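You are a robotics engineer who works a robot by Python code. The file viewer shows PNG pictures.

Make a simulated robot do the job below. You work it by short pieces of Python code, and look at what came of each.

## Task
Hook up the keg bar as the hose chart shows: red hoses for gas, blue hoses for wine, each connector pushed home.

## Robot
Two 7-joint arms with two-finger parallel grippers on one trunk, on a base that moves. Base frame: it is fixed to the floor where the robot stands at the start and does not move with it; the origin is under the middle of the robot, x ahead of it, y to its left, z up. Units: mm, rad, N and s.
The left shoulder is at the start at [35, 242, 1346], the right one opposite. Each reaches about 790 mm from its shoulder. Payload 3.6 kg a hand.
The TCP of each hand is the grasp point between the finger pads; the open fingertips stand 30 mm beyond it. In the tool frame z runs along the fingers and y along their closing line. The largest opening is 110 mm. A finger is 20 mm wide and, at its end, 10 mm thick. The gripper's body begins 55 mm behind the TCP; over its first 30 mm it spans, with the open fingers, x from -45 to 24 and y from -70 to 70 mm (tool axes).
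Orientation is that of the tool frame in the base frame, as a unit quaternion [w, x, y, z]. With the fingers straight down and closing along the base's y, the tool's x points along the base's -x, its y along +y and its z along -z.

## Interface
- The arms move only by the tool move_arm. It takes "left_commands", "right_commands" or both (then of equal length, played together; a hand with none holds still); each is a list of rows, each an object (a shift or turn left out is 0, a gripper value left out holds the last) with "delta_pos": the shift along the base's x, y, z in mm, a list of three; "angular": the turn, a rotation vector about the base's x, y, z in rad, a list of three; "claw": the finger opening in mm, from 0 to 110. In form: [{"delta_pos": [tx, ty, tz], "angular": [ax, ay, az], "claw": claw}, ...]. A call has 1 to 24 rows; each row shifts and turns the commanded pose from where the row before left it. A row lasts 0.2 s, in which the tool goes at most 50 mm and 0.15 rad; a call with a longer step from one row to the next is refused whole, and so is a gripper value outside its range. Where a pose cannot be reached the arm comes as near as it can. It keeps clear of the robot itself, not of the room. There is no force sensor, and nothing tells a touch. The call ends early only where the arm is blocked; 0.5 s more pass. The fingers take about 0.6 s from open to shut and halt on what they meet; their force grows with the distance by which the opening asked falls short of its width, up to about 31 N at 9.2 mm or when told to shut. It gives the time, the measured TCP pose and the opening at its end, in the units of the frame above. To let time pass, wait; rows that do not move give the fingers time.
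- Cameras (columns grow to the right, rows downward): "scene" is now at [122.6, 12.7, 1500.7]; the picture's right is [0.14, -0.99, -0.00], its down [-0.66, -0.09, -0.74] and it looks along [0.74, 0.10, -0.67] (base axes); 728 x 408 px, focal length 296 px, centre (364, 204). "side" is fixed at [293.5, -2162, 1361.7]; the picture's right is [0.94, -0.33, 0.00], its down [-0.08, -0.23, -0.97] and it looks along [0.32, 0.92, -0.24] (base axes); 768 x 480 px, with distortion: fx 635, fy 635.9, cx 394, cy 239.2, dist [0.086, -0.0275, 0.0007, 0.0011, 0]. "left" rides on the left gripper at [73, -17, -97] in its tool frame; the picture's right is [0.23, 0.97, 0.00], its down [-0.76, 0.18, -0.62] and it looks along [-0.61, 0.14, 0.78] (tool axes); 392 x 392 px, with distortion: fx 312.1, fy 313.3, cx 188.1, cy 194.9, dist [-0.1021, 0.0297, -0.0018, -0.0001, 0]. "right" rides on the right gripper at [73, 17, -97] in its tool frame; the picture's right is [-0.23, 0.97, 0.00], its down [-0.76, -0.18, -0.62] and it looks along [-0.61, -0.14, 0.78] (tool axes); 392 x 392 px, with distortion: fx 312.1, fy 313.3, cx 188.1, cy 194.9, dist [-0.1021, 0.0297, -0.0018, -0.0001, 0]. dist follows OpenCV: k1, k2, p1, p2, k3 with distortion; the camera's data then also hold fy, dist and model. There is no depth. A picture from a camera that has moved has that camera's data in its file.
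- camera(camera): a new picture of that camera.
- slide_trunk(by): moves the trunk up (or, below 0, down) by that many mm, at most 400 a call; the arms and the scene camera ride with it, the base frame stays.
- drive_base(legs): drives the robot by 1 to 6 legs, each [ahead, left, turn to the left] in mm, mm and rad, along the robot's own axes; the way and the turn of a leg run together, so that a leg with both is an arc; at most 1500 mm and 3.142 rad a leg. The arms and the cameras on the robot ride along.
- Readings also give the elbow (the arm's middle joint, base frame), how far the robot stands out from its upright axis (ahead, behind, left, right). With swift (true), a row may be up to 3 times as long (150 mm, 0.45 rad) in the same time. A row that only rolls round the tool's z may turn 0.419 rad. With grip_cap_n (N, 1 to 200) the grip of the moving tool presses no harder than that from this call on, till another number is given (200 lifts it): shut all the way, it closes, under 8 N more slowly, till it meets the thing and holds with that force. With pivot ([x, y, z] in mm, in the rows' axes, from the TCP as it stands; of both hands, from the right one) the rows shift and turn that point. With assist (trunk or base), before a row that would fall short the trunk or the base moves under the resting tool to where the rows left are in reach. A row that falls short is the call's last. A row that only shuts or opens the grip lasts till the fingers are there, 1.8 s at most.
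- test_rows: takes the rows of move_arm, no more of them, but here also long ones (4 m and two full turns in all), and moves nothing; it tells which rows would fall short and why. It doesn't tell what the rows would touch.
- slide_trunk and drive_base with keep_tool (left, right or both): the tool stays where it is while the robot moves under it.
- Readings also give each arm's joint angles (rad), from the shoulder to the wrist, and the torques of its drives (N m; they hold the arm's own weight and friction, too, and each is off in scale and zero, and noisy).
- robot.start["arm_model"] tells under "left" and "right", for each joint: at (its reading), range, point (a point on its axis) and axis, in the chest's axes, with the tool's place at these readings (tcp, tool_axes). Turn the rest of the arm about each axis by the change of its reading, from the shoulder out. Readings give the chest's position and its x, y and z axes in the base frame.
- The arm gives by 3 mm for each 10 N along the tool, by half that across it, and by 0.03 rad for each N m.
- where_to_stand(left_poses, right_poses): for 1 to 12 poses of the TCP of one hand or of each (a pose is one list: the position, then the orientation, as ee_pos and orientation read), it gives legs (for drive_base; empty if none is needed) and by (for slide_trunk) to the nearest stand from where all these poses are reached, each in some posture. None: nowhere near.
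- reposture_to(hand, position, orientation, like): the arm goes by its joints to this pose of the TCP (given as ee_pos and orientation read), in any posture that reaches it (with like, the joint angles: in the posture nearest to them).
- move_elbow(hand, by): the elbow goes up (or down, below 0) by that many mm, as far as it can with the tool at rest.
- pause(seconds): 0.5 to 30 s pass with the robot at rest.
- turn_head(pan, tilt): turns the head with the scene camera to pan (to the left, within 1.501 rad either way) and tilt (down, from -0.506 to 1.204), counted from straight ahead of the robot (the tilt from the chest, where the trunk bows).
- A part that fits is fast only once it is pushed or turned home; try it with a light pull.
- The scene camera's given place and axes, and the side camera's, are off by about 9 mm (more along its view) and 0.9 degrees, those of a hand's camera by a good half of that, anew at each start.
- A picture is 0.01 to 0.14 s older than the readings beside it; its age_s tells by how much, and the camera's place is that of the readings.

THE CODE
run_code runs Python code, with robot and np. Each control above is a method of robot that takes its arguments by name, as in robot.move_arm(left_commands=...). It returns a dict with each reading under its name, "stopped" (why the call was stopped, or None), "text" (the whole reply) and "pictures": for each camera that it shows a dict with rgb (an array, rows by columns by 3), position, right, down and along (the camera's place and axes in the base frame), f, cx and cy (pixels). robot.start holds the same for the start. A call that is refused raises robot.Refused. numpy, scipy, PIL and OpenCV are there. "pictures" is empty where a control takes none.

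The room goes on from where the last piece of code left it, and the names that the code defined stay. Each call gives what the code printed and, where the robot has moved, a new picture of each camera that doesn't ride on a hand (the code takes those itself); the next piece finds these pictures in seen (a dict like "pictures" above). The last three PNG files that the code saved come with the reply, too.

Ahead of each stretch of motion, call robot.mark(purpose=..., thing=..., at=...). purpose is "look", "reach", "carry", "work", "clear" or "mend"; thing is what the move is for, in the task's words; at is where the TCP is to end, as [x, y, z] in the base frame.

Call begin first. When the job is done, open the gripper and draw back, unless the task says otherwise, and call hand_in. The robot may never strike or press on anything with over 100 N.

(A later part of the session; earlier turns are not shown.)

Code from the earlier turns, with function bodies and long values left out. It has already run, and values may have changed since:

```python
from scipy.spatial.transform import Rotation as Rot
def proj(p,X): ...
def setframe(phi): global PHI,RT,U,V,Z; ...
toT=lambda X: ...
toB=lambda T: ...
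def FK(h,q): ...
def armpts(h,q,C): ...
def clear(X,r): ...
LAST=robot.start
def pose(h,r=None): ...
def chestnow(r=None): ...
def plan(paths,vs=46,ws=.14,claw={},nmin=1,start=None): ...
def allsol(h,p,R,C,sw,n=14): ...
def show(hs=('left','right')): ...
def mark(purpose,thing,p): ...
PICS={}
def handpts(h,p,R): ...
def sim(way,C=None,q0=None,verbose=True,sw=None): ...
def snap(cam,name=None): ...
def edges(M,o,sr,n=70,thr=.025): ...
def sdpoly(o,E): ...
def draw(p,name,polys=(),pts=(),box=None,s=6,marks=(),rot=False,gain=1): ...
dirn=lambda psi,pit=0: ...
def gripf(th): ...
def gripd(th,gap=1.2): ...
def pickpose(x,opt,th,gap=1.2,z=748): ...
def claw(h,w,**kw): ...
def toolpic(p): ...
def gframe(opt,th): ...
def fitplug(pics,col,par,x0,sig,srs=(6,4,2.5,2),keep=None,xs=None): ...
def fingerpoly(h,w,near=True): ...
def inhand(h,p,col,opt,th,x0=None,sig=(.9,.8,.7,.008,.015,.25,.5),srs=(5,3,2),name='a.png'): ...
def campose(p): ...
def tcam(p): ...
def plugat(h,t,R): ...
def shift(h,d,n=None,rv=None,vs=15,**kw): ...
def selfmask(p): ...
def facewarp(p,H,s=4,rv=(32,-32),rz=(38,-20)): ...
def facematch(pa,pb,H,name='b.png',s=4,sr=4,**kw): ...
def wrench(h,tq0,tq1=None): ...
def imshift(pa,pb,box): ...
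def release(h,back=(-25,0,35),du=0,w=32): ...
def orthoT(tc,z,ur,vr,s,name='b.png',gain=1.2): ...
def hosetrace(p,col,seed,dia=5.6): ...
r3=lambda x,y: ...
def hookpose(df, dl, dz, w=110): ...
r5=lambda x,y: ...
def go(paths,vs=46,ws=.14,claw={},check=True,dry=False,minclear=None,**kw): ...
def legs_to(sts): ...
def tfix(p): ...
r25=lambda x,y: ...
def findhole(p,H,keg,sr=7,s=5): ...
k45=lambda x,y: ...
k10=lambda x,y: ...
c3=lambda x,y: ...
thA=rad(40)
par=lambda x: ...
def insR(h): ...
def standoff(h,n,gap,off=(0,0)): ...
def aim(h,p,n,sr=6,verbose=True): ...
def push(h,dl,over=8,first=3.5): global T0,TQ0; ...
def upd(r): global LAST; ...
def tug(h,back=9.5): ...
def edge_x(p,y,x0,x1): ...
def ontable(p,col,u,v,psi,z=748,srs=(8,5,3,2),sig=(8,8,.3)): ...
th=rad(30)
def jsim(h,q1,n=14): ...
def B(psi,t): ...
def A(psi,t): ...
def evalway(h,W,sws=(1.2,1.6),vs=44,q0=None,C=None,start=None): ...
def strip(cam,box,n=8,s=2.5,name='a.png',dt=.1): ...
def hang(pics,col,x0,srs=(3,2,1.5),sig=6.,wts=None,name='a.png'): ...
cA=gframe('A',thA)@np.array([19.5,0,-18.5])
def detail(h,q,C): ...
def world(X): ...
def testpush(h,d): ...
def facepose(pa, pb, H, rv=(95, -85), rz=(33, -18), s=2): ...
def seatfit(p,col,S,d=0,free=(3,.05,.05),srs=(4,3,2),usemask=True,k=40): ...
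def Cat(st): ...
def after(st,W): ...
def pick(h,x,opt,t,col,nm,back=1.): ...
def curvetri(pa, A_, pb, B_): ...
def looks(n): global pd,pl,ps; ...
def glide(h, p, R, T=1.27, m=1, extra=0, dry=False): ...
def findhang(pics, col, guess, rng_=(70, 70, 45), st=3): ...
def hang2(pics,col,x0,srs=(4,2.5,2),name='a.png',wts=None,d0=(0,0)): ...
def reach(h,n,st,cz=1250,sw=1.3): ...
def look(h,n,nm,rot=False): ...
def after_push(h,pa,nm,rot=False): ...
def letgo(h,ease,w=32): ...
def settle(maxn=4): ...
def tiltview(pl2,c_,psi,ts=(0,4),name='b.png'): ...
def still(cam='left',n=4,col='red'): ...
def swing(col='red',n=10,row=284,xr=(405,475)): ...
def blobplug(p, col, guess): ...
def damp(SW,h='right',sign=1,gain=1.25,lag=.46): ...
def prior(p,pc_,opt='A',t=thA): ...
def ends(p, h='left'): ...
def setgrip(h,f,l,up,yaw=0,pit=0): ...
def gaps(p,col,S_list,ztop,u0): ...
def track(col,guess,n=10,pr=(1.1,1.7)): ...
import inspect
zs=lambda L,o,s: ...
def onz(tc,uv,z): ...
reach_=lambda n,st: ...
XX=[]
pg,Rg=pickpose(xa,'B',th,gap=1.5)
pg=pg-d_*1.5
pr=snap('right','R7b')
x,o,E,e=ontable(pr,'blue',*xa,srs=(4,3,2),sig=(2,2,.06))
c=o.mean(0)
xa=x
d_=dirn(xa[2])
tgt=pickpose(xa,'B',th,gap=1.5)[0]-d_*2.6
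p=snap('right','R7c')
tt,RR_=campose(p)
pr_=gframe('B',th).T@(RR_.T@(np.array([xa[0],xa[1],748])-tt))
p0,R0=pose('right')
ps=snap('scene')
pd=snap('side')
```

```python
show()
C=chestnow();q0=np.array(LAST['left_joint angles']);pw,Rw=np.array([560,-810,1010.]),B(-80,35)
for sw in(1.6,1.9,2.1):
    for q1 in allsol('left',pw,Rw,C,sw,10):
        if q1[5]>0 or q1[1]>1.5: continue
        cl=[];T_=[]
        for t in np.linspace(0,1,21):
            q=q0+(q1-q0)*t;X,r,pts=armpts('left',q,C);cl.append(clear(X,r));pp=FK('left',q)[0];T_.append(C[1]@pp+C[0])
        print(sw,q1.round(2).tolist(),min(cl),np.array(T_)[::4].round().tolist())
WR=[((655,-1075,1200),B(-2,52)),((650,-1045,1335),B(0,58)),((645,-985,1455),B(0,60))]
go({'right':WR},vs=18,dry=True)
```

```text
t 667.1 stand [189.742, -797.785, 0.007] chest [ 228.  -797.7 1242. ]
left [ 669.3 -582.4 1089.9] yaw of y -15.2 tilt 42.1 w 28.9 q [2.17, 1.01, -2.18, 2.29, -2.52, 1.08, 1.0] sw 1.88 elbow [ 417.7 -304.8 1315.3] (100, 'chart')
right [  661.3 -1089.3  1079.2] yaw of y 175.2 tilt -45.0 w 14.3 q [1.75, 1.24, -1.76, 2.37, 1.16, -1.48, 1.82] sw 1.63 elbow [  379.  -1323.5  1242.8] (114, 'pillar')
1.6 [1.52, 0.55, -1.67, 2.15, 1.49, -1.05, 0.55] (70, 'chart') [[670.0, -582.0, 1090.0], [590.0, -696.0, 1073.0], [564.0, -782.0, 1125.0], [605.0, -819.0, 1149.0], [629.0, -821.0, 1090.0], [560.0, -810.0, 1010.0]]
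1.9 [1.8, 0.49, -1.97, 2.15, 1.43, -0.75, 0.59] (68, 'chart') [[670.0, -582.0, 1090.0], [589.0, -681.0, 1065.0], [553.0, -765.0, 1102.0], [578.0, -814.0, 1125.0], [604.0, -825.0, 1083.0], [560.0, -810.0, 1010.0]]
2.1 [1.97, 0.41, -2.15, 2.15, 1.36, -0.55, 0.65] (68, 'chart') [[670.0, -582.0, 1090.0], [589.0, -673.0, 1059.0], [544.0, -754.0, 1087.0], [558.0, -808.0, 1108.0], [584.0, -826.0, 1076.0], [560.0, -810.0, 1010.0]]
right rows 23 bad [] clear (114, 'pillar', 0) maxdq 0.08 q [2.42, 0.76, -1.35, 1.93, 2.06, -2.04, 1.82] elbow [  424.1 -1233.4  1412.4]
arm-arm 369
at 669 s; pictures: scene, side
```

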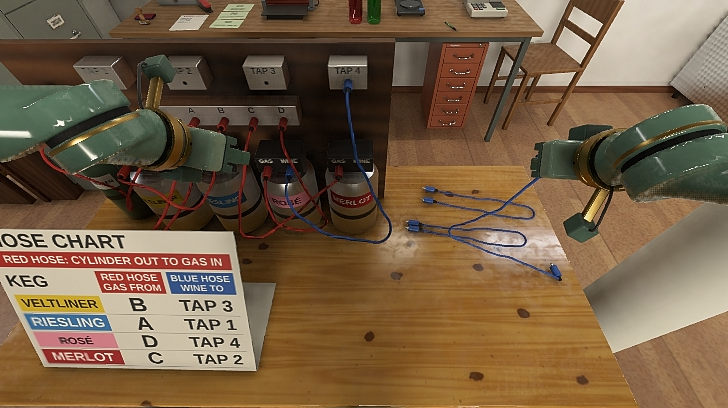

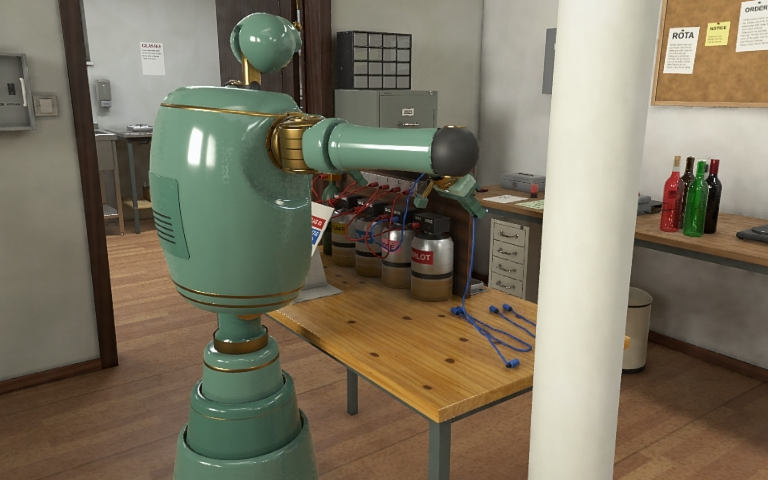

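```python
go({'right':WR},vs=18,check=False)
mark('reach','second blue hose connector (free end)',pw)
qq=Rot.from_matrix(RT@Rw).as_quat();ori=[qq[3],*qq[:3]]
r=upd(robot.reposture_to(hand='left',position=toB(pw).tolist(),orientation=[float(a_) for a_ in ori],like=[1.97,0.41,-2.15,2.15,1.36,-0.55,0.65]));print(r['stopped'])
show()
upd(robot.pause(seconds=20))
SW=track('blue',(608,-975,878),8)
```

```text
right at [ 645.2 -985.1 1456. ] err [ 0.2 -0.1  1. ] rot err [-0.1 -0.1 -0. ] w 14.3
None
t 679.4 stand [189.742, -797.785, 0.007] chest [ 227.7 -796.8 1250. ]
left [ 560.1 -809.9 1010.4] yaw of y 100.1 tilt -34.9 w 28.9 q [1.93, 0.42, -2.13, 2.14, 1.34, -0.57, 0.66] sw 2.07 elbow [ 536.4 -450.6 1308. ] (108, 'chart')
right [ 645.8 -985.5 1456.8] yaw of y 180.0 tilt -60.1 w 14.3 q [2.48, 0.78, -1.44, 1.94, 2.04, -1.95, 1.79] sw 1.70 elbow [  413.7 -1238.4  1426.8] (145, 'pillar')
rms 0.8 period 1.624 centre [  658.6 -1005.4   858.1] cos [ 0.8 -1.7 -1.2] sin [ 3.3 -7.1 -5.3] range [2.3 4.9 3.4]
at 706 s; pictures: scene, side, a.png
```

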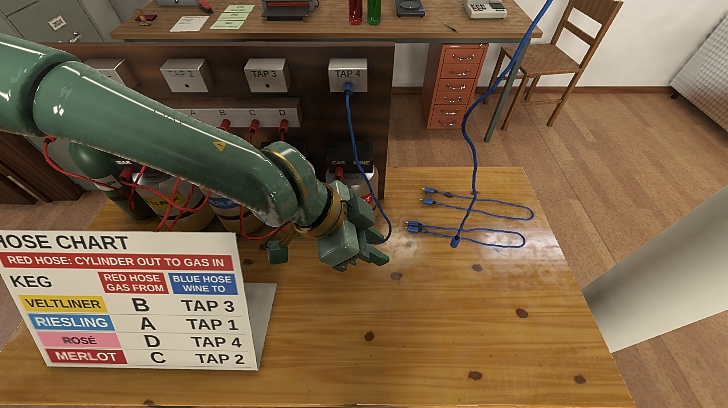

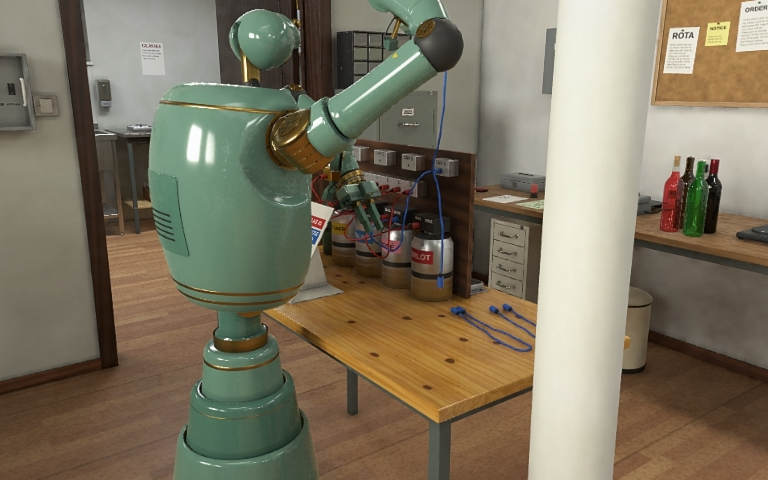

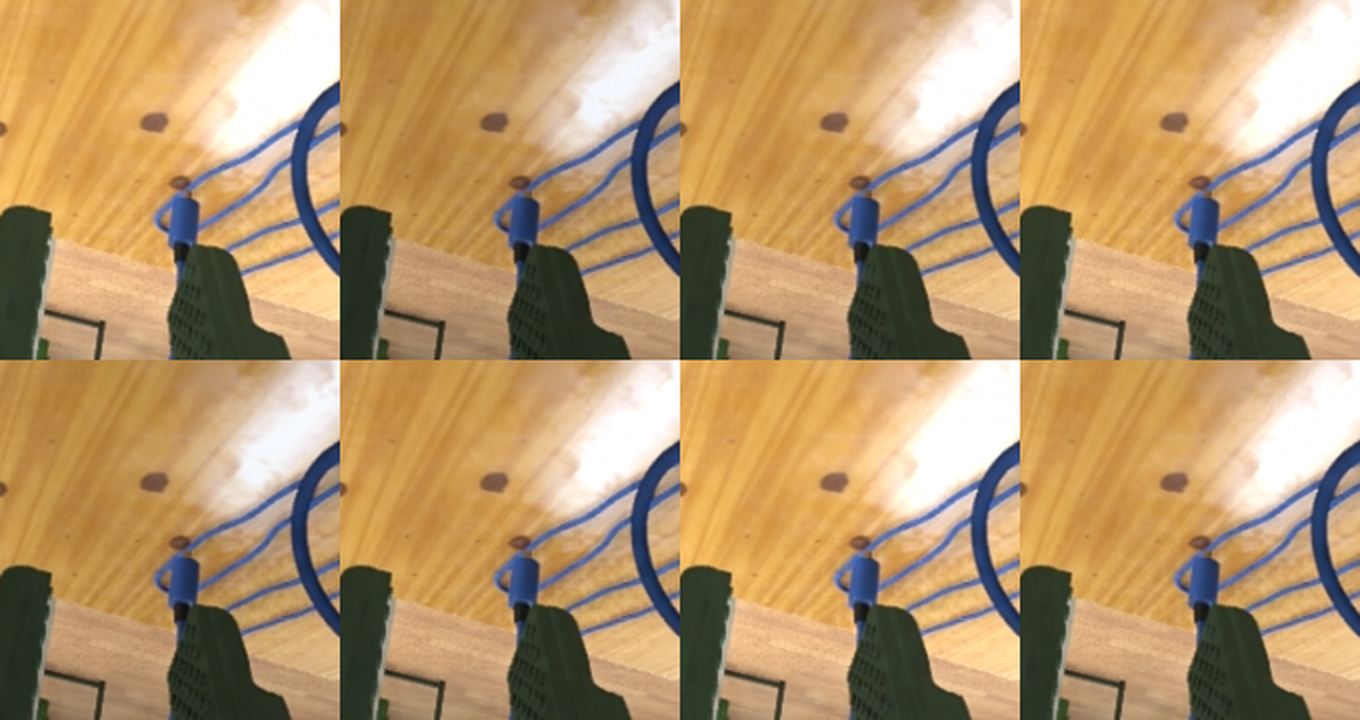

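```python
print(np.diff(SW['T']).round(2))
pl=snap('left');pd=snap('side');ps=snap('scene')
X=findhang([pl,pd,ps],'blue',(650,-990,872),rng_=(40,40,30),st=2);pc=hang([pl,pd,ps],'blue',X)
draw(pl,'b.png',s=2.5);draw(pd,'c.png',box=(350,160,470,290),s=8,gain=1.3);
```

```text
[0.8 0.8 0.9 0.8 0.8 0.9 0.8]
voxel [ 650. -988.  870.] 0.9086364599889357
hanging plug [ 650.8 -988.   870.9] res 0.43 [39, 70, 63]
at 710 s; pictures: a.png, b.png, c.png
```

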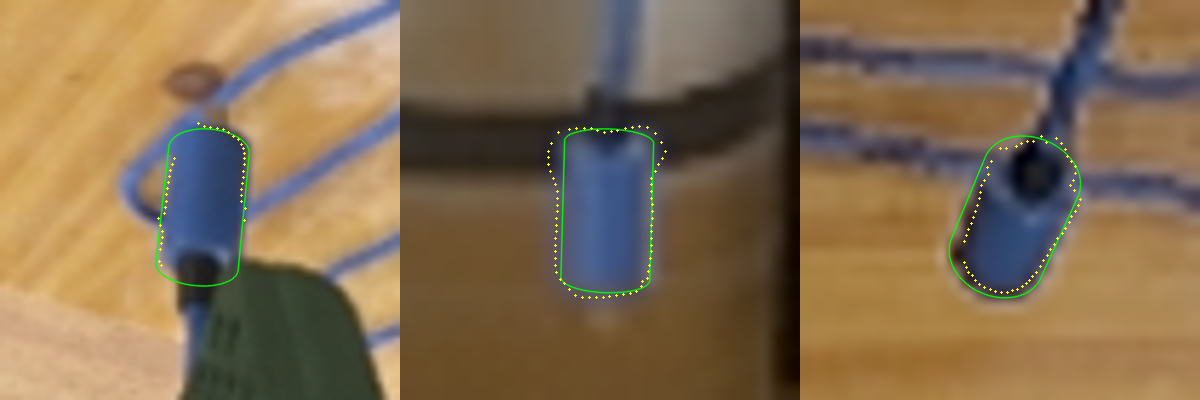

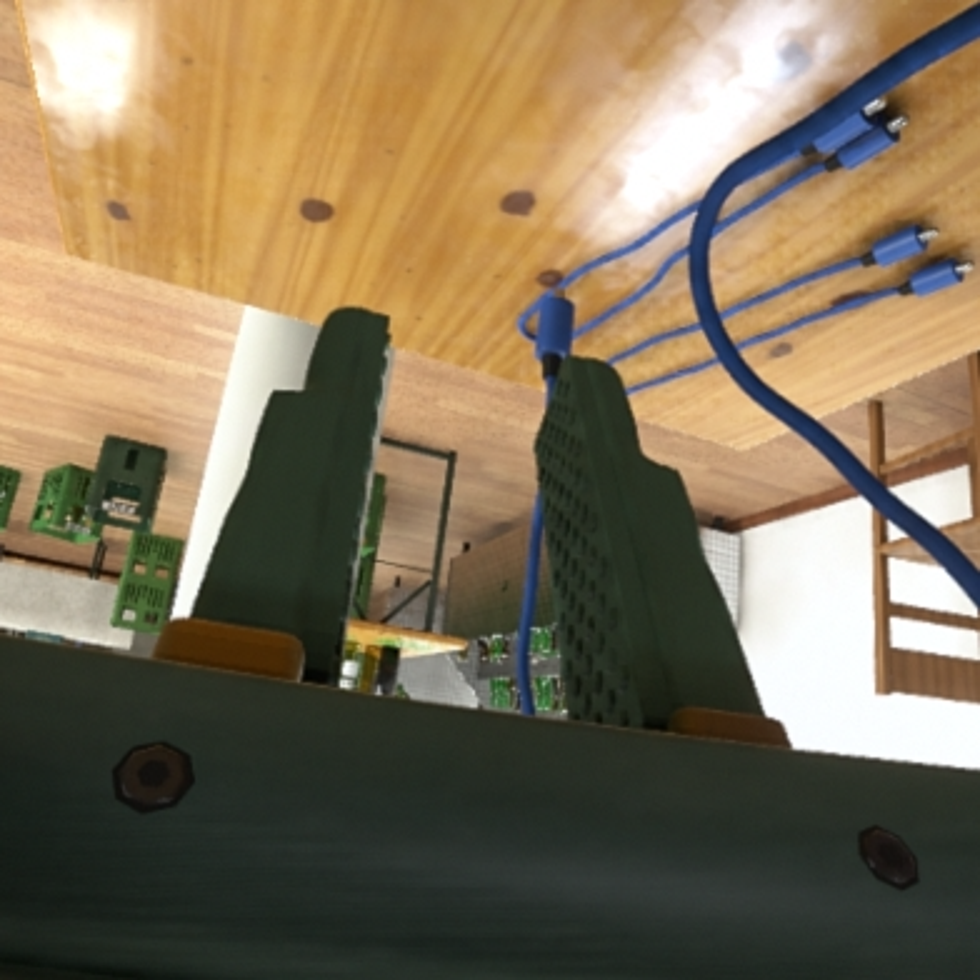

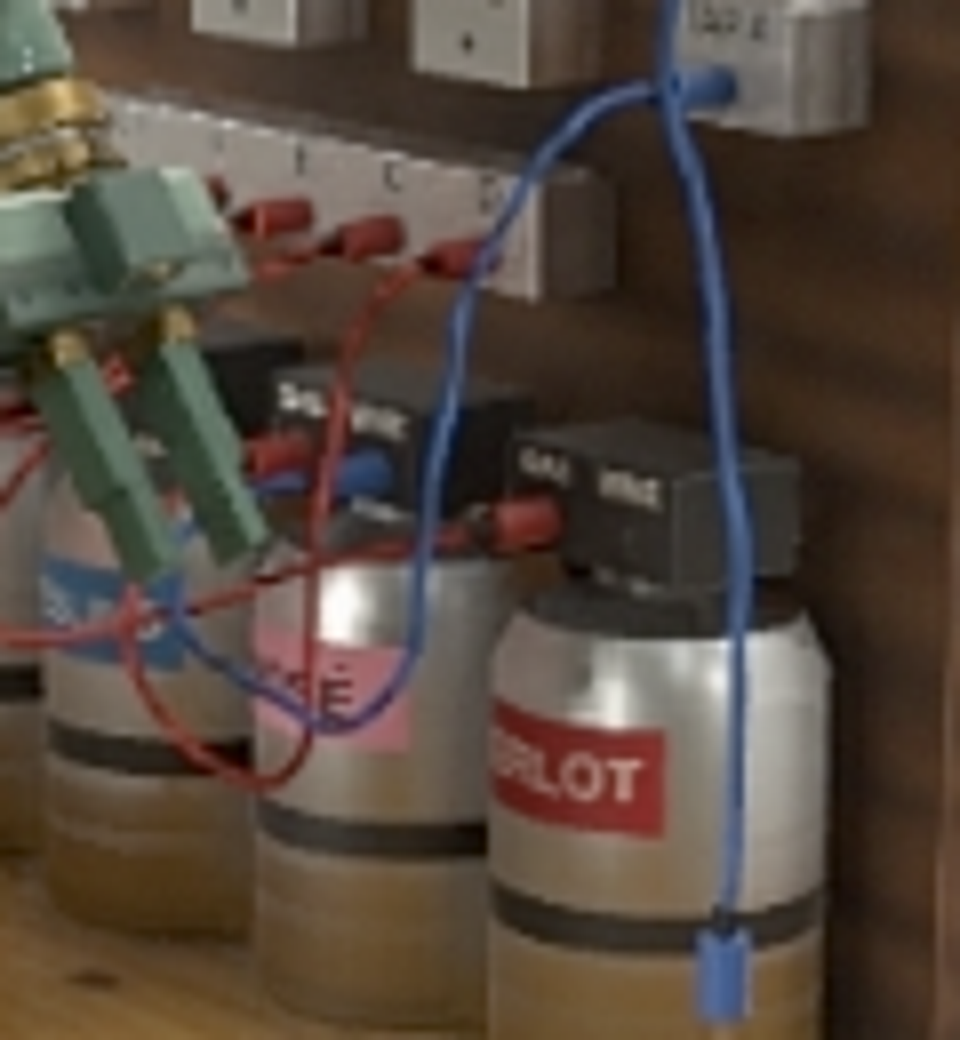

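```python
S7a=PICS['S7a']
sidecurve=zs([(655,92),(600,102),(550,150),(500,230),(465,300),(445,430),(425,540),(415,640),(395,690),(340,730),(290,710),(230,670),(180,620),(170,570),(185,530),(230,490),(300,478)],(350,160),8)
draw(S7a,'a.png',box=(260,70,410,260),s=6,gain=1.2)
Lp=curvetri(pl,zs([(975,18),(880,80),(800,135),(735,172),(703,230),(700,290),(722,350),(780,405),(860,475),(975,590)],(0,0),2.5),pd,sidecurve)
```

```text
[ 618.7 -765.3  927.7] px 0.0
[ 618.6 -784.   924.2] px 0.0
[ 588.3 -773.   960.4] px 0.0
[ 612.7 -817.4  923.7] px 0.0
[ 579.6 -782.8  973.7] px 0.0
[ 623.9 -844.2  934.8] px 0.0
[ 586.  -786.4  988.8] px 0.1
[ 596.  -786.   994.4] px 0.0
[ 615.  -789.6  999.3] px 0.0
[ 671.1 -811.6 1004.5] px 0.1
at 710 s; pictures: a.png
```

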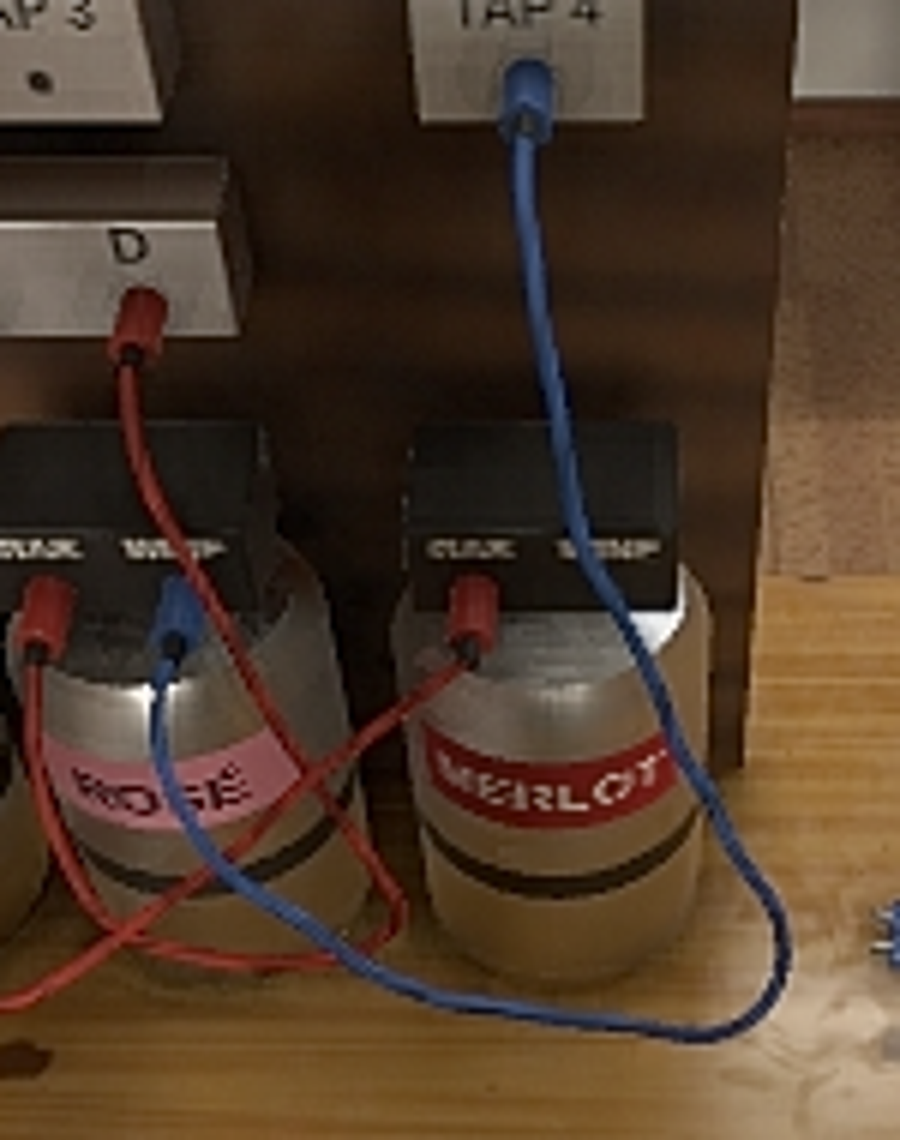

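```python
sc_=zs([(522,150),(532,270),(555,410),(590,560),(650,680),(690,780),(745,870),(783,950),(760,1010),(700,1036),(600,1022),(450,1000),(330,940),(230,875),(170,790),(158,700)],(260,70),6)
sd1=sidecurve[:10];sd2=sidecurve[8:]
L1=np.vstack([curvetri(S7a,sc_[:9],pd,sd1),curvetri(S7a,sc_[9:],pd,sd2)])
print(proj(tfix(pl),L1).round()*2.5)
def densify(L,st=6):
    return np.vstack([np.linspace(a_,b_,max(2,int(np.linalg.norm(b_-a_)/st))) for a_,b_ in zip(L[:-1],L[1:])])
HOSE={'W3T4':densify(L1)}
def hoseclear(h,way,names=None):
    out={}
    for k,Hs in HOSE.items():
        m=(999,0)
        for i,(p_,R_) in enumerate(way):
            X,r=handpts(h,p_,R_);d=(np.linalg.norm(X[:,None]-Hs[None],axis=-1)-r[:,None]-2.5);
            if d.min()<m[0]: m=(round(d.min()),i,X[d.min(1).argmin()].round().tolist(),r[d.min(1).argmin()])
        out[k]=m
    return out
for psiH in(-66,-55,-45,-35):
    Rh=B(psiH,50);tg=pc-Rh@cA;hv=tg-Rh[:,2]*45
    cmd,way=plan({'left':[((575,-880,975),B(-65,42)),(hv,Rh),(tg,Rh)]},vs=35);print(psiH,hoseclear('left',way['left']));sim(way,sw={'left':1.6})
```

```text
[ 795.5 -768.  1115.6] px 0.0
[ 754.1 -772.  1103.1] px 0.1
[ 724.5 -778.5 1077.3] px 0.0
[ 698.  -788.3 1044.4] px 0.0
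[ 678.3 -805.7 1015. ] px 0.0
[ 662.6 -817.8  988. ] px 0.0
[ 645.6 -834.8  965.8] px 0.0
[ 630.3 -846.9  945.3] px 0.1
[ 618.5 -840.2  929.7] px 0.0
[ 613.  -821.6  923.4] px 0.0
[ 578.  -792.1  986.8] px 0.0
[ 606.6 -746.7  953.3] px 0.0
[ 633.6 -707.1  945.3] px 0.0
[ 697.7 -657.4  893.2] px 0.0
[ 768.4 -616.3  855.1] px 0.0
[ 812.7 -604.8  859.4] px 0.0
[[   2222.5    1632.5]
 [   1770.     1370. ]
 [   1422.5    1065. ]
 [   1205.      817.5]
 [   1027.5     645. ]
 [    917.5     510. ]
 [    797.5     417.5]
 [    712.5     340. ]
 [    692.5     255. ]
 [    722.5     182.5]
 [    650.      337.5]
 [   1065.       15. ]
 [   2030.     -465. ]
 [  24467.5  -13607.5]
 [ 182855.   -93740. ]
 [ 264582.5 -108160. ]]
-66 {'W3T4': (-2, 5, [642.0, -843.0, 972.0], np.float64(10.0))}
left rows 8 bad [] clear (50, 'gusset', 7) maxdq 0.47 q [1.26, 0.03, -1.85, 1.38, 0.76, -0.53, 0.87] elbow [ 530.  -573.8 1117.3]
arm-arm 303
-55 {'W3T4': (4, 6, [627.0, -849.0, 964.0], np.float64(10.0))}
left rows 8 bad [] clear (54, 'gusset', 7) maxdq 0.47 q [1.26, -0.01, -1.88, 1.43, 0.55, -0.74, 1.33] elbow [ 528.5 -584.8 1115.9]
arm-arm 303
-45 {'W3T4': (13, 6, [614.0, -865.0, 952.0], np.float64(10.0))}
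left rows 8 bad [] clear (57, 'gusset', 8) maxdq 0.47 q [1.26, -0.06, -1.9, 1.44, 0.52, -0.95, 1.61] elbow [ 525.8 -601.5 1115. ]
arm-arm 277
-35 {'W3T4': (23, 4, [596.0, -810.0, 1012.0], np.float64(10.0))}
left rows 9 bad [] clear (57, 'gusset', 9) maxdq 0.47 q [1.25, -0.13, -1.92, 1.42, 0.56, -1.16, 1.83] elbow [ 521.1 -623.2 1114.6]
arm-arm 249
at 710 s; pictures: none, as the robot has not moved
```

```python
L1b=np.vstack([L1[:10],[(617,-784,924),(620,-760,928),(650,-695,930),(690,-655,940),(735,-642,958)]]);HOSE['W3T4']=densify(L1b)
for psiH in(-45,-40,-35):
    Rh=B(psiH,50);tg=pc-Rh@cA;hv=tg-Rh[:,2]*45
    cmd,way=plan({'left':[((558,-890,990),B(-62,42)),(hv+[-15,12,18],Rh),(hv,Rh),(tg,Rh)]},vs=35);print(psiH,hoseclear('left',way['left']),hoseclear('left',way['left'][-1:]));sim(way,sw={'left':1.6})
```

```text
-45 {'W3T4': (14, 7, [619.0, -871.0, 945.0], np.float64(10.0))} {'W3T4': (23, 0, [628.0, -880.0, 934.0], np.float64(10.0))}
left rows 8 bad [] clear (57, 'gusset', 8) maxdq 0.47 q [1.26, -0.06, -1.9, 1.44, 0.52, -0.95, 1.61] elbow [ 525.8 -601.5 1115. ]
arm-arm 265
-40 {'W3T4': (22, 8, [609.0, -875.0, 944.0], np.float64(10.0))} {'W3T4': (27, 0, [618.0, -883.0, 934.0], np.float64(10.0))}
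left rows 9 bad [] clear (57, 'gusset', 9) maxdq 0.47 q [1.25, -0.1, -1.91, 1.44, 0.54, -1.06, 1.73] elbow [ 523.8 -611.8 1114.7]
arm-arm 250
-35 {'W3T4': (31, 8, [599.0, -878.0, 945.0], np.float64(10.0))} {'W3T4': (32, 0, [609.0, -886.0, 934.0], np.float64(10.0))}
left rows 9 bad [] clear (57, 'gusset', 9) maxdq 0.47 q [1.25, -0.13, -1.92, 1.42, 0.56, -1.16, 1.83] elbow [ 521.1 -623.2 1114.6]
arm-arm 238
at 710 s; pictures: none, as the robot has not moved
```

```python
psiH=-40;Rh=B(psiH,50);tg=pc-Rh@cA;hv=tg-Rh[:,2]*45
mark('reach','second blue hose connector (free end)',tg)
go({'left':[((558,-890,990),B(-62,42)),(hv+[-15,12,18],Rh),(hv,Rh)]},vs=35,claw={'left':38})
pl2=snap('left');pd=snap('side');ps=snap('scene')
pc2=hang([pl2,pl,pd,ps],'blue',pc,wts=[1,.6,.6,.6]);tiltview(pl2,pc2,psiH);show()
```

```text
left rows 7 bad [] clear (109, 'chart', 0) maxdq 0.42 q [1.6, -0.17, -2.2, 1.67, 0.62, -1.1, 2.18] elbow [ 547.5 -629.9 1209.4]
arm-arm 253
left at [ 610.9 -953.4  919.9] err [0.7 0.5 0.6] rot err [0.  0.2 0.2] w 38.0
hanging plug [ 651.  -987.8  870.5] res 0.26 [47, 40, 70, 30]
t 712.3 stand [189.742, -797.785, 0.007] chest [ 227.4 -798.6 1248.9]
left [ 610.9 -953.4  919.9] yaw of y 140.2 tilt -49.8 w 38.0 q [1.3, -0.01, -1.88, 1.68, 0.6, -1.23, 1.8] sw 1.58 elbow [ 533.6 -582.  1126.3] (68, 'gusset')
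right [ 644.5 -986.5 1457.6] yaw of y -179.9 tilt -60.1 w 14.3 q [2.49, 0.78, -1.44, 1.94, 2.04, -1.95, 1.78] sw 1.70 elbow [  408.1 -1236.2  1427.2] (144, 'pillar')
at 712 s; pictures: scene, side, a.png, b.png
```

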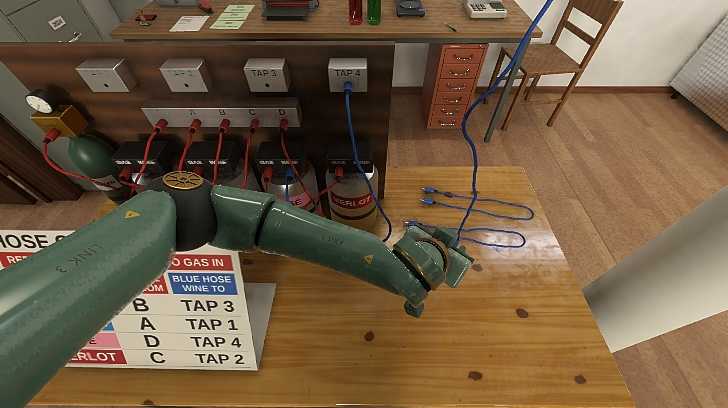

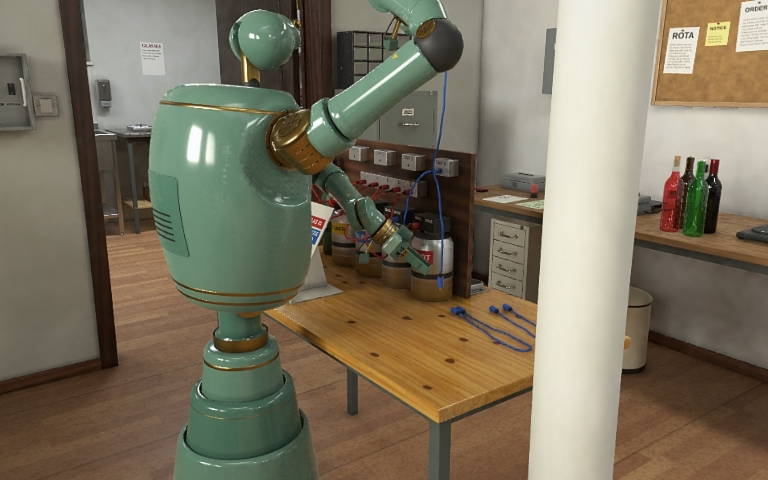

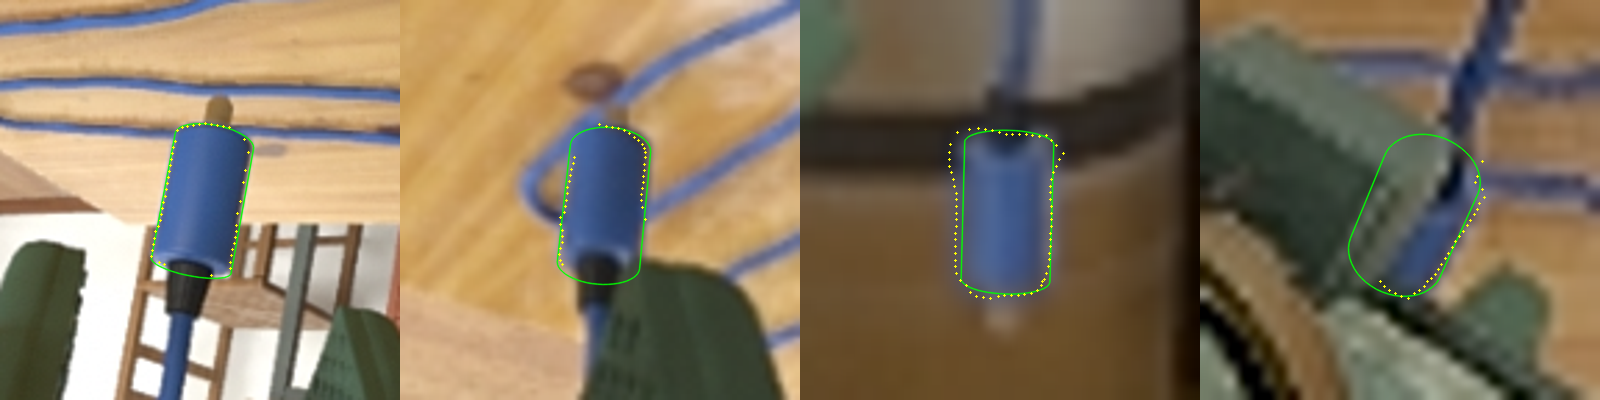

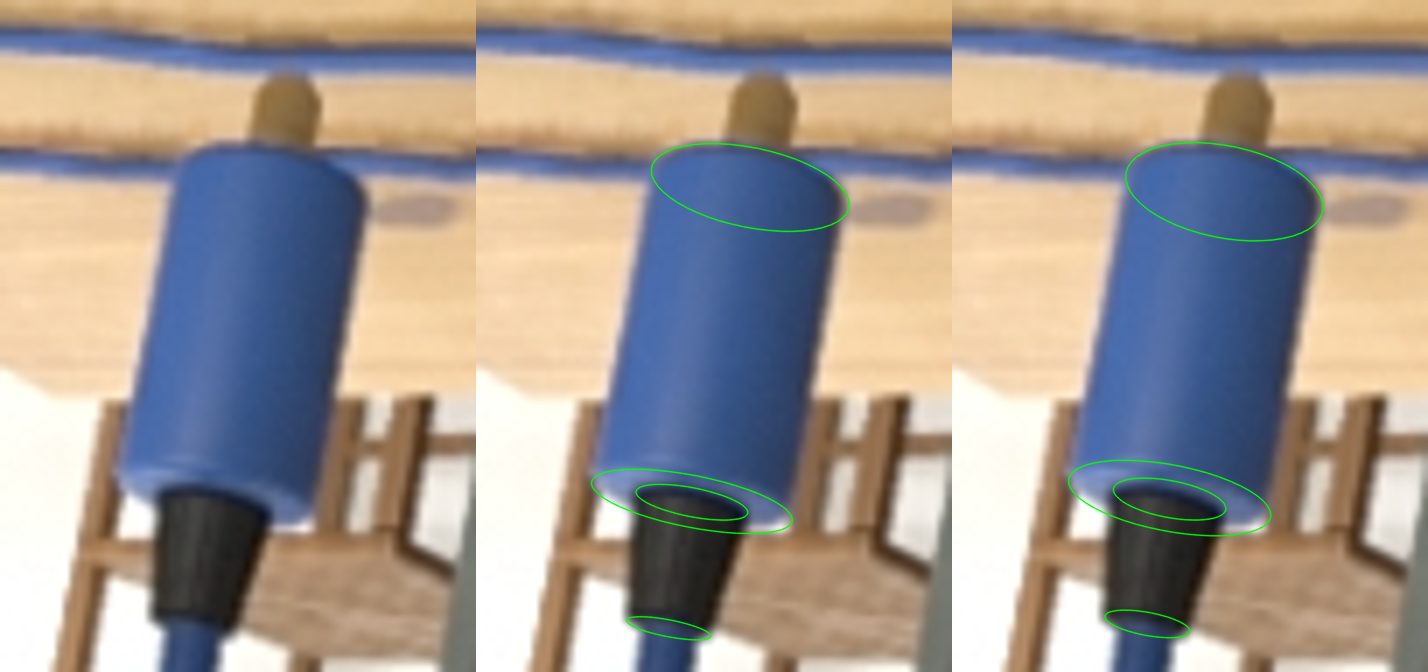

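```python
Rh=B(psiH,52.3);tg=pc2-Rh@cA+[0,0,.8]
go({'left':[(tg,Rh)]},vs=20)
claw('left',0)
p=snap('left','L7g');inhand('left',p,'blue','A',thA,x0=[20,0,-18.6],sig=(1.5,.8,.7,.008,.01,.25,.3));show()
```

```text
left rows 3 bad [] clear (50, 'gusset', 3) maxdq 0.08 q [1.23, -0.08, -1.91, 1.45, 0.46, -1.06, 1.76] elbow [ 521.9 -608.  1108.3]
arm-arm 263
left at [ 635.1 -975.   890.1] err [-1.1  0.4  0. ] rot err [ 0.1 -0.  -0.1] w 38.0
left width 14.4
left in hand f,l,up [ 19.9   0.5 -18.9] prior [ 20.    0.  -18.6] yaw,pitch [ 0. -0.] R,L [ 7.5 25.5] res 0.25 44
t 713.9 stand [189.742, -797.785, 0.007] chest [ 227.3 -798.6 1249.2]
left [ 635.9 -975.   889.5] yaw of y 140.0 tilt -52.2 w 14.4 q [1.25, -0.09, -1.92, 1.45, 0.46, -1.06, 1.77] sw 1.60 elbow [ 520.  -607.7 1111.2] (54, 'gusset')
right [ 644.5 -986.5 1457.6] yaw of y -179.9 tilt -60.1 w 14.3 q [2.49, 0.78, -1.44, 1.94, 2.04, -1.95, 1.79] sw 1.70 elbow [  408.1 -1236.2  1427.2] (144, 'pillar')
at 714 s; pictures: scene, side, a.png
```

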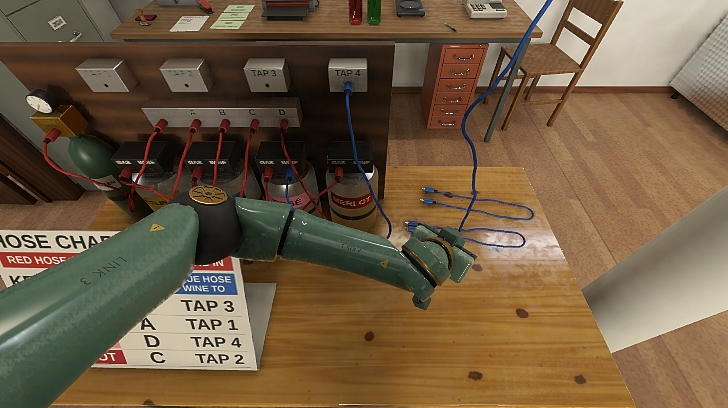

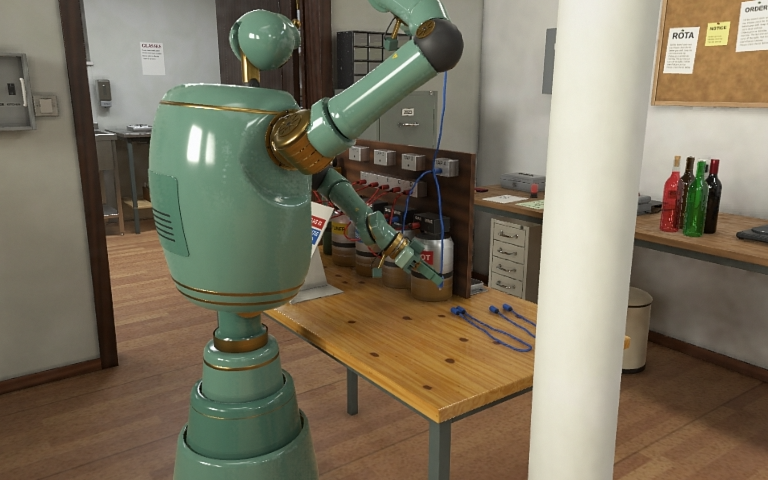

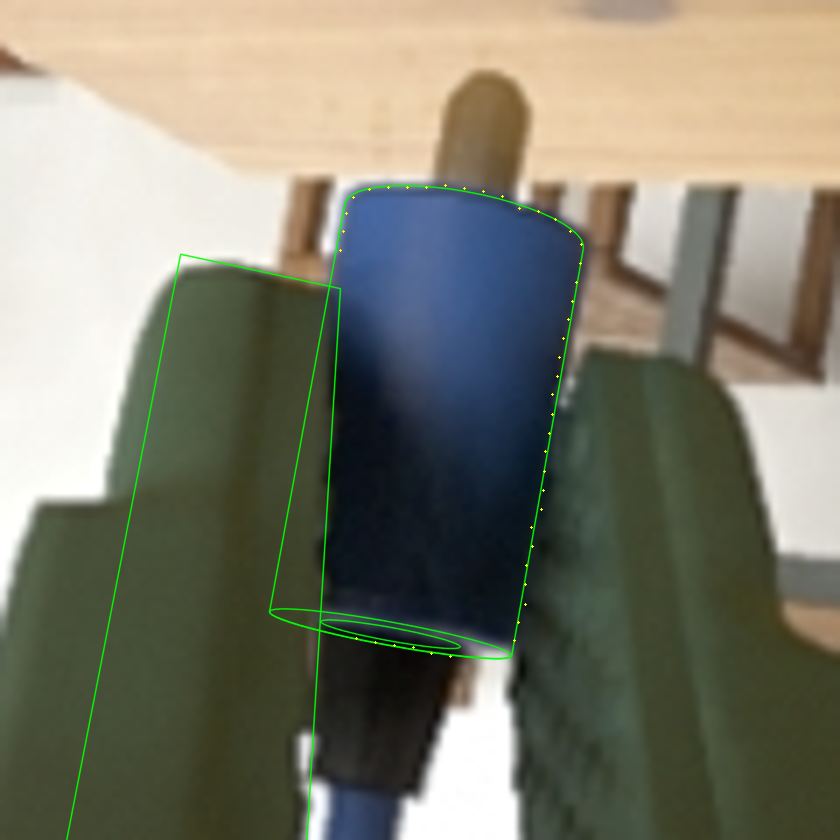

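```python
setgrip('left',19.9,.2,-18.9,0,0)
from scipy.spatial.transform import Slerp
def mid(Ra,Rb,t): return Slerp([0,1],Rot.from_matrix([Ra,Rb]))(t).as_matrix()
RL=insR('left');RR=insR('right');p0,R0=pose('left');print(np.degrees(Rot.from_matrix(RL@R0.T).as_rotvec()))
for t in(.25,.5,.75): print(mid(R0,RL,t)[:,2].round(2),mid(R0,RL,t)[:,0].round(2))
W={'left':[((610,-958,945),mid(R0,RL,.03)),((600,-920,1040),mid(R0,RL,.25)),((630,-820,1145),mid(R0,RL,.6)),((675,-690,1215),RL)],
   'right':[((655,-990,1440),B(0,55)),((690,-995,1285),RR)]}
cmd,way=plan(W);print(hoseclear('left',way['left']));sim(way,sw={'left':1.3});go(W,dry=True)
for st in([190,-480,0],[190,-520,0]):
    reach('left','W1',st,1250,1.5);reach('right','T3',st,1250,1.6)
```

```text
[ 106.4  -38.7 -102.3]
[ 0.5 -0.4 -0.7] [-0.1  0.8 -0.5]
[ 0.5 -0.3 -0.8] [ 0.4  0.9 -0.1]
[ 0.5 -0.1 -0.8] [0.7 0.6 0.4]
{'W3T4': (25, 1, [607.0, -874.0, 956.0], np.float64(10.0))}
left rows 21 bad [] clear (45, 'gusset', 3) maxdq 0.24 q [1.59, 0.5, -1.09, 2.08, 1.94, -2.45, -0.88] elbow [ 531.3 -428.3 1239.3]
right rows 21 bad [] clear (120, 'pillar', 20) maxdq 0.02 q [2.25, 0.78, -1.64, 1.87, 2.19, -1.86, 1.68] elbow [  453.  -1237.2  1378.9]
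arm-arm 139
left rows 21 bad [] clear (53, 'gusset', 0) maxdq 0.17 q [1.87, 0.58, -1.4, 2.08, 1.85, -2.05, -1.01] elbow [ 514.9 -408.1 1307.6]
right rows 21 bad [] clear (120, 'pillar', 20) maxdq 0.02 q [2.25, 0.78, -1.64, 1.87, 2.19, -1.86, 1.68] elbow [  453.  -1237.2  1378.9]
arm-arm 139
left W1 [190, -480, 0] [([1.28, 0.66, -1.59, 1.97, 1.02, -1.6, -1.21], (36, 'chart')), ([1.3, 0.61, -1.57, 1.8, 1.02, -1.49, -1.34], (57, 'keg'))]
right T3 [190, -480, 0] [([1.73, 0.56, -1.56, 1.66, 1.72, -1.68, 1.64], (78, 'taps')), ([1.73, 0.48, -1.57, 1.45, 1.7, -1.61, 1.49], (55, 'taps'))]
left W1 [190, -520, 0] [([1.24, 0.78, -1.55, 2.01, 0.99, -1.53, -1.31], (36, 'chart')), ([1.27, 0.72, -1.54, 1.84, 1.0, -1.43, -1.43], (57, 'keg'))]
right T3 [190, -520, 0] [([1.72, 0.45, -1.55, 1.61, 1.71, -1.72, 1.71], (78, 'taps')), ([1.72, 0.37, -1.55, 1.39, 1.7, -1.64, 1.54], (55, 'taps'))]
at 714 s; pictures: scene, side
```

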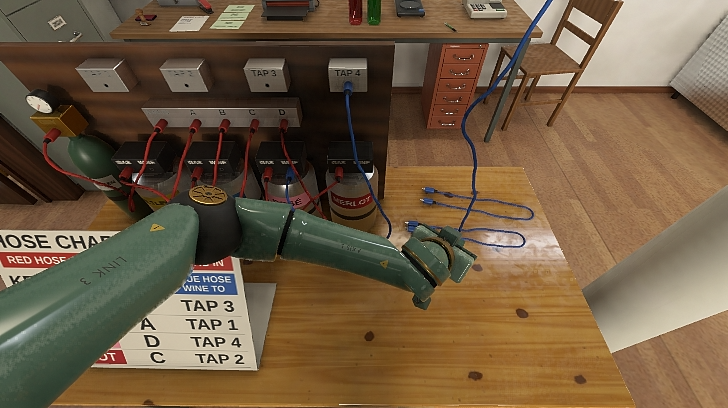

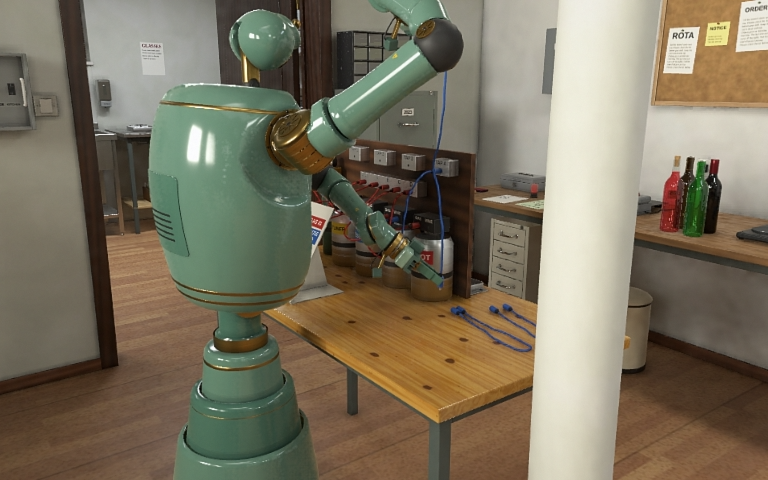

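```python
pL,_=standoff('left','W1',18)
mark('carry','second blue hose to VELTLINER keg WINE and TAP 3',pL)
go(W,check=False);show()
ps=snap('scene'); pd=snap('side'); draw(pd,'b.png',box=(300,60,500,310),s=4.5,gain=1.3)
```

```text
left at [ 674.5 -689.4 1216.5] err [-0.5  0.6  1.5] rot err [0.2 0.1 0. ] w 14.4
right at [ 690.8 -995.1 1284.4] err [ 0.8 -0.1 -0.6] rot err [ 0.  -0.3 -0.1] w 14.3
t 718.5 stand [189.742, -797.785, 0.007] chest [ 226.8 -797.4 1250.5]
left [ 674.5 -689.4 1216.5] yaw of y 0.0 tilt 39.9 w 14.4 q [2.33, 0.55, -1.91, 2.08, 1.81, -1.52, -1.13] sw 2.07 elbow [ 469.7 -413.4 1412.7] (218, 'taps')
right [ 690.8 -995.1 1284.4] yaw of y 179.9 tilt -30.3 w 14.3 q [2.22, 0.78, -1.6, 1.87, 2.18, -1.89, 1.7] sw 1.67 elbow [  454.4 -1236.4  1373.5] (119, 'pillar')
at 719 s; pictures: scene, side, b.png
```

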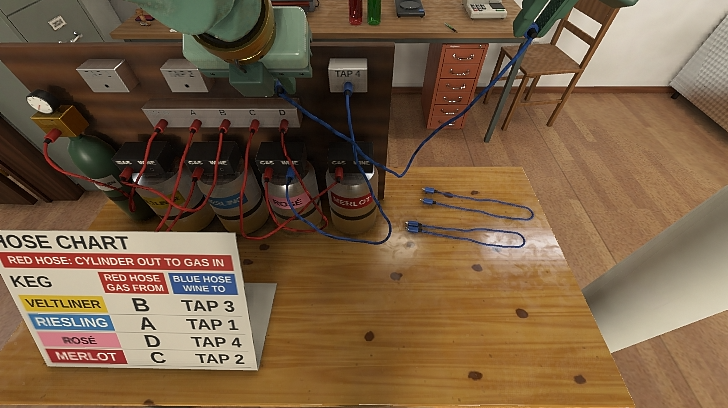

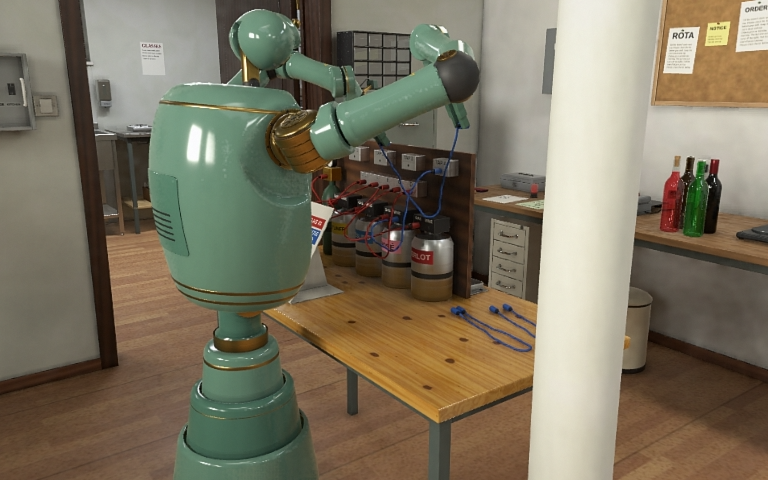

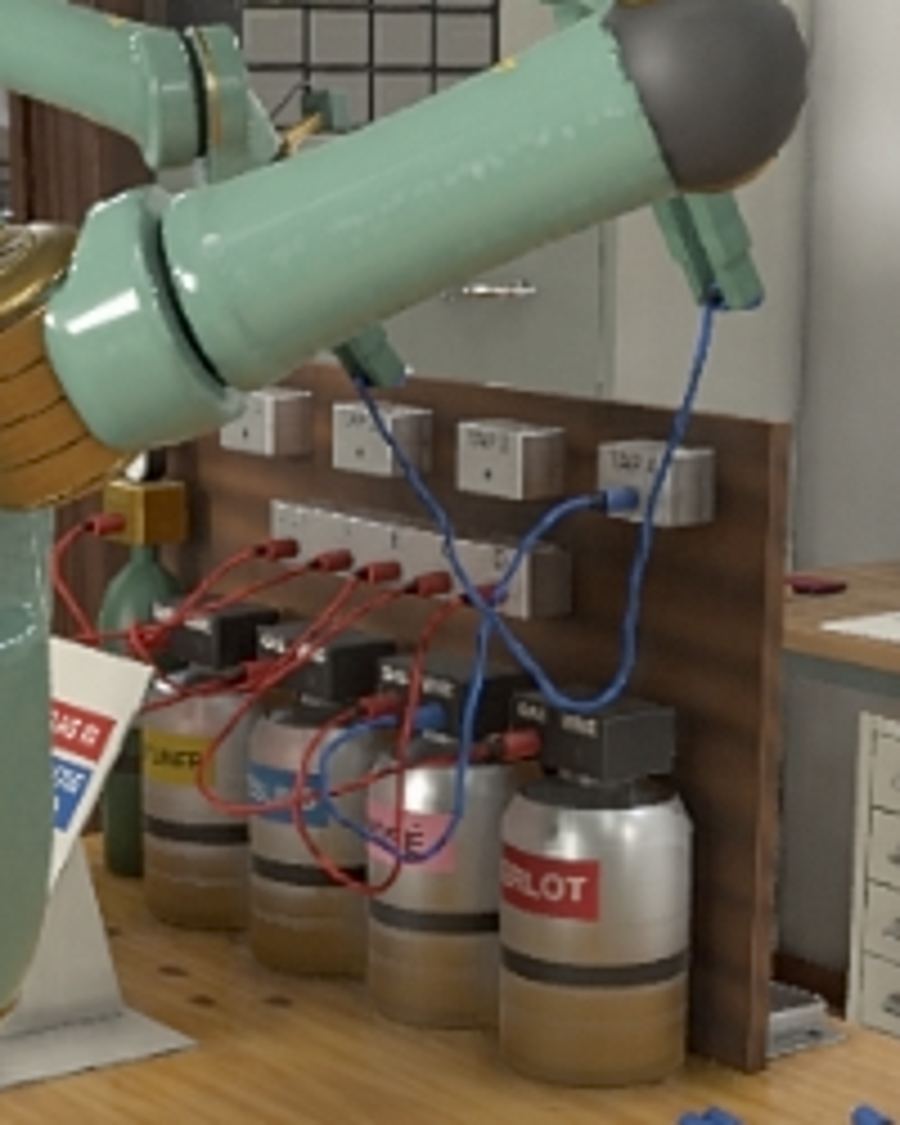

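```python
ps=snap('scene');pd=snap('side')
draw(ps,'a.png',box=(260,10,560,200),s=4,gain=1.2);draw(pd,'b.png',box=(370,115,470,230),s=8,gain=1.3);
```

```text
at 719 s; pictures: a.png, b.png
```

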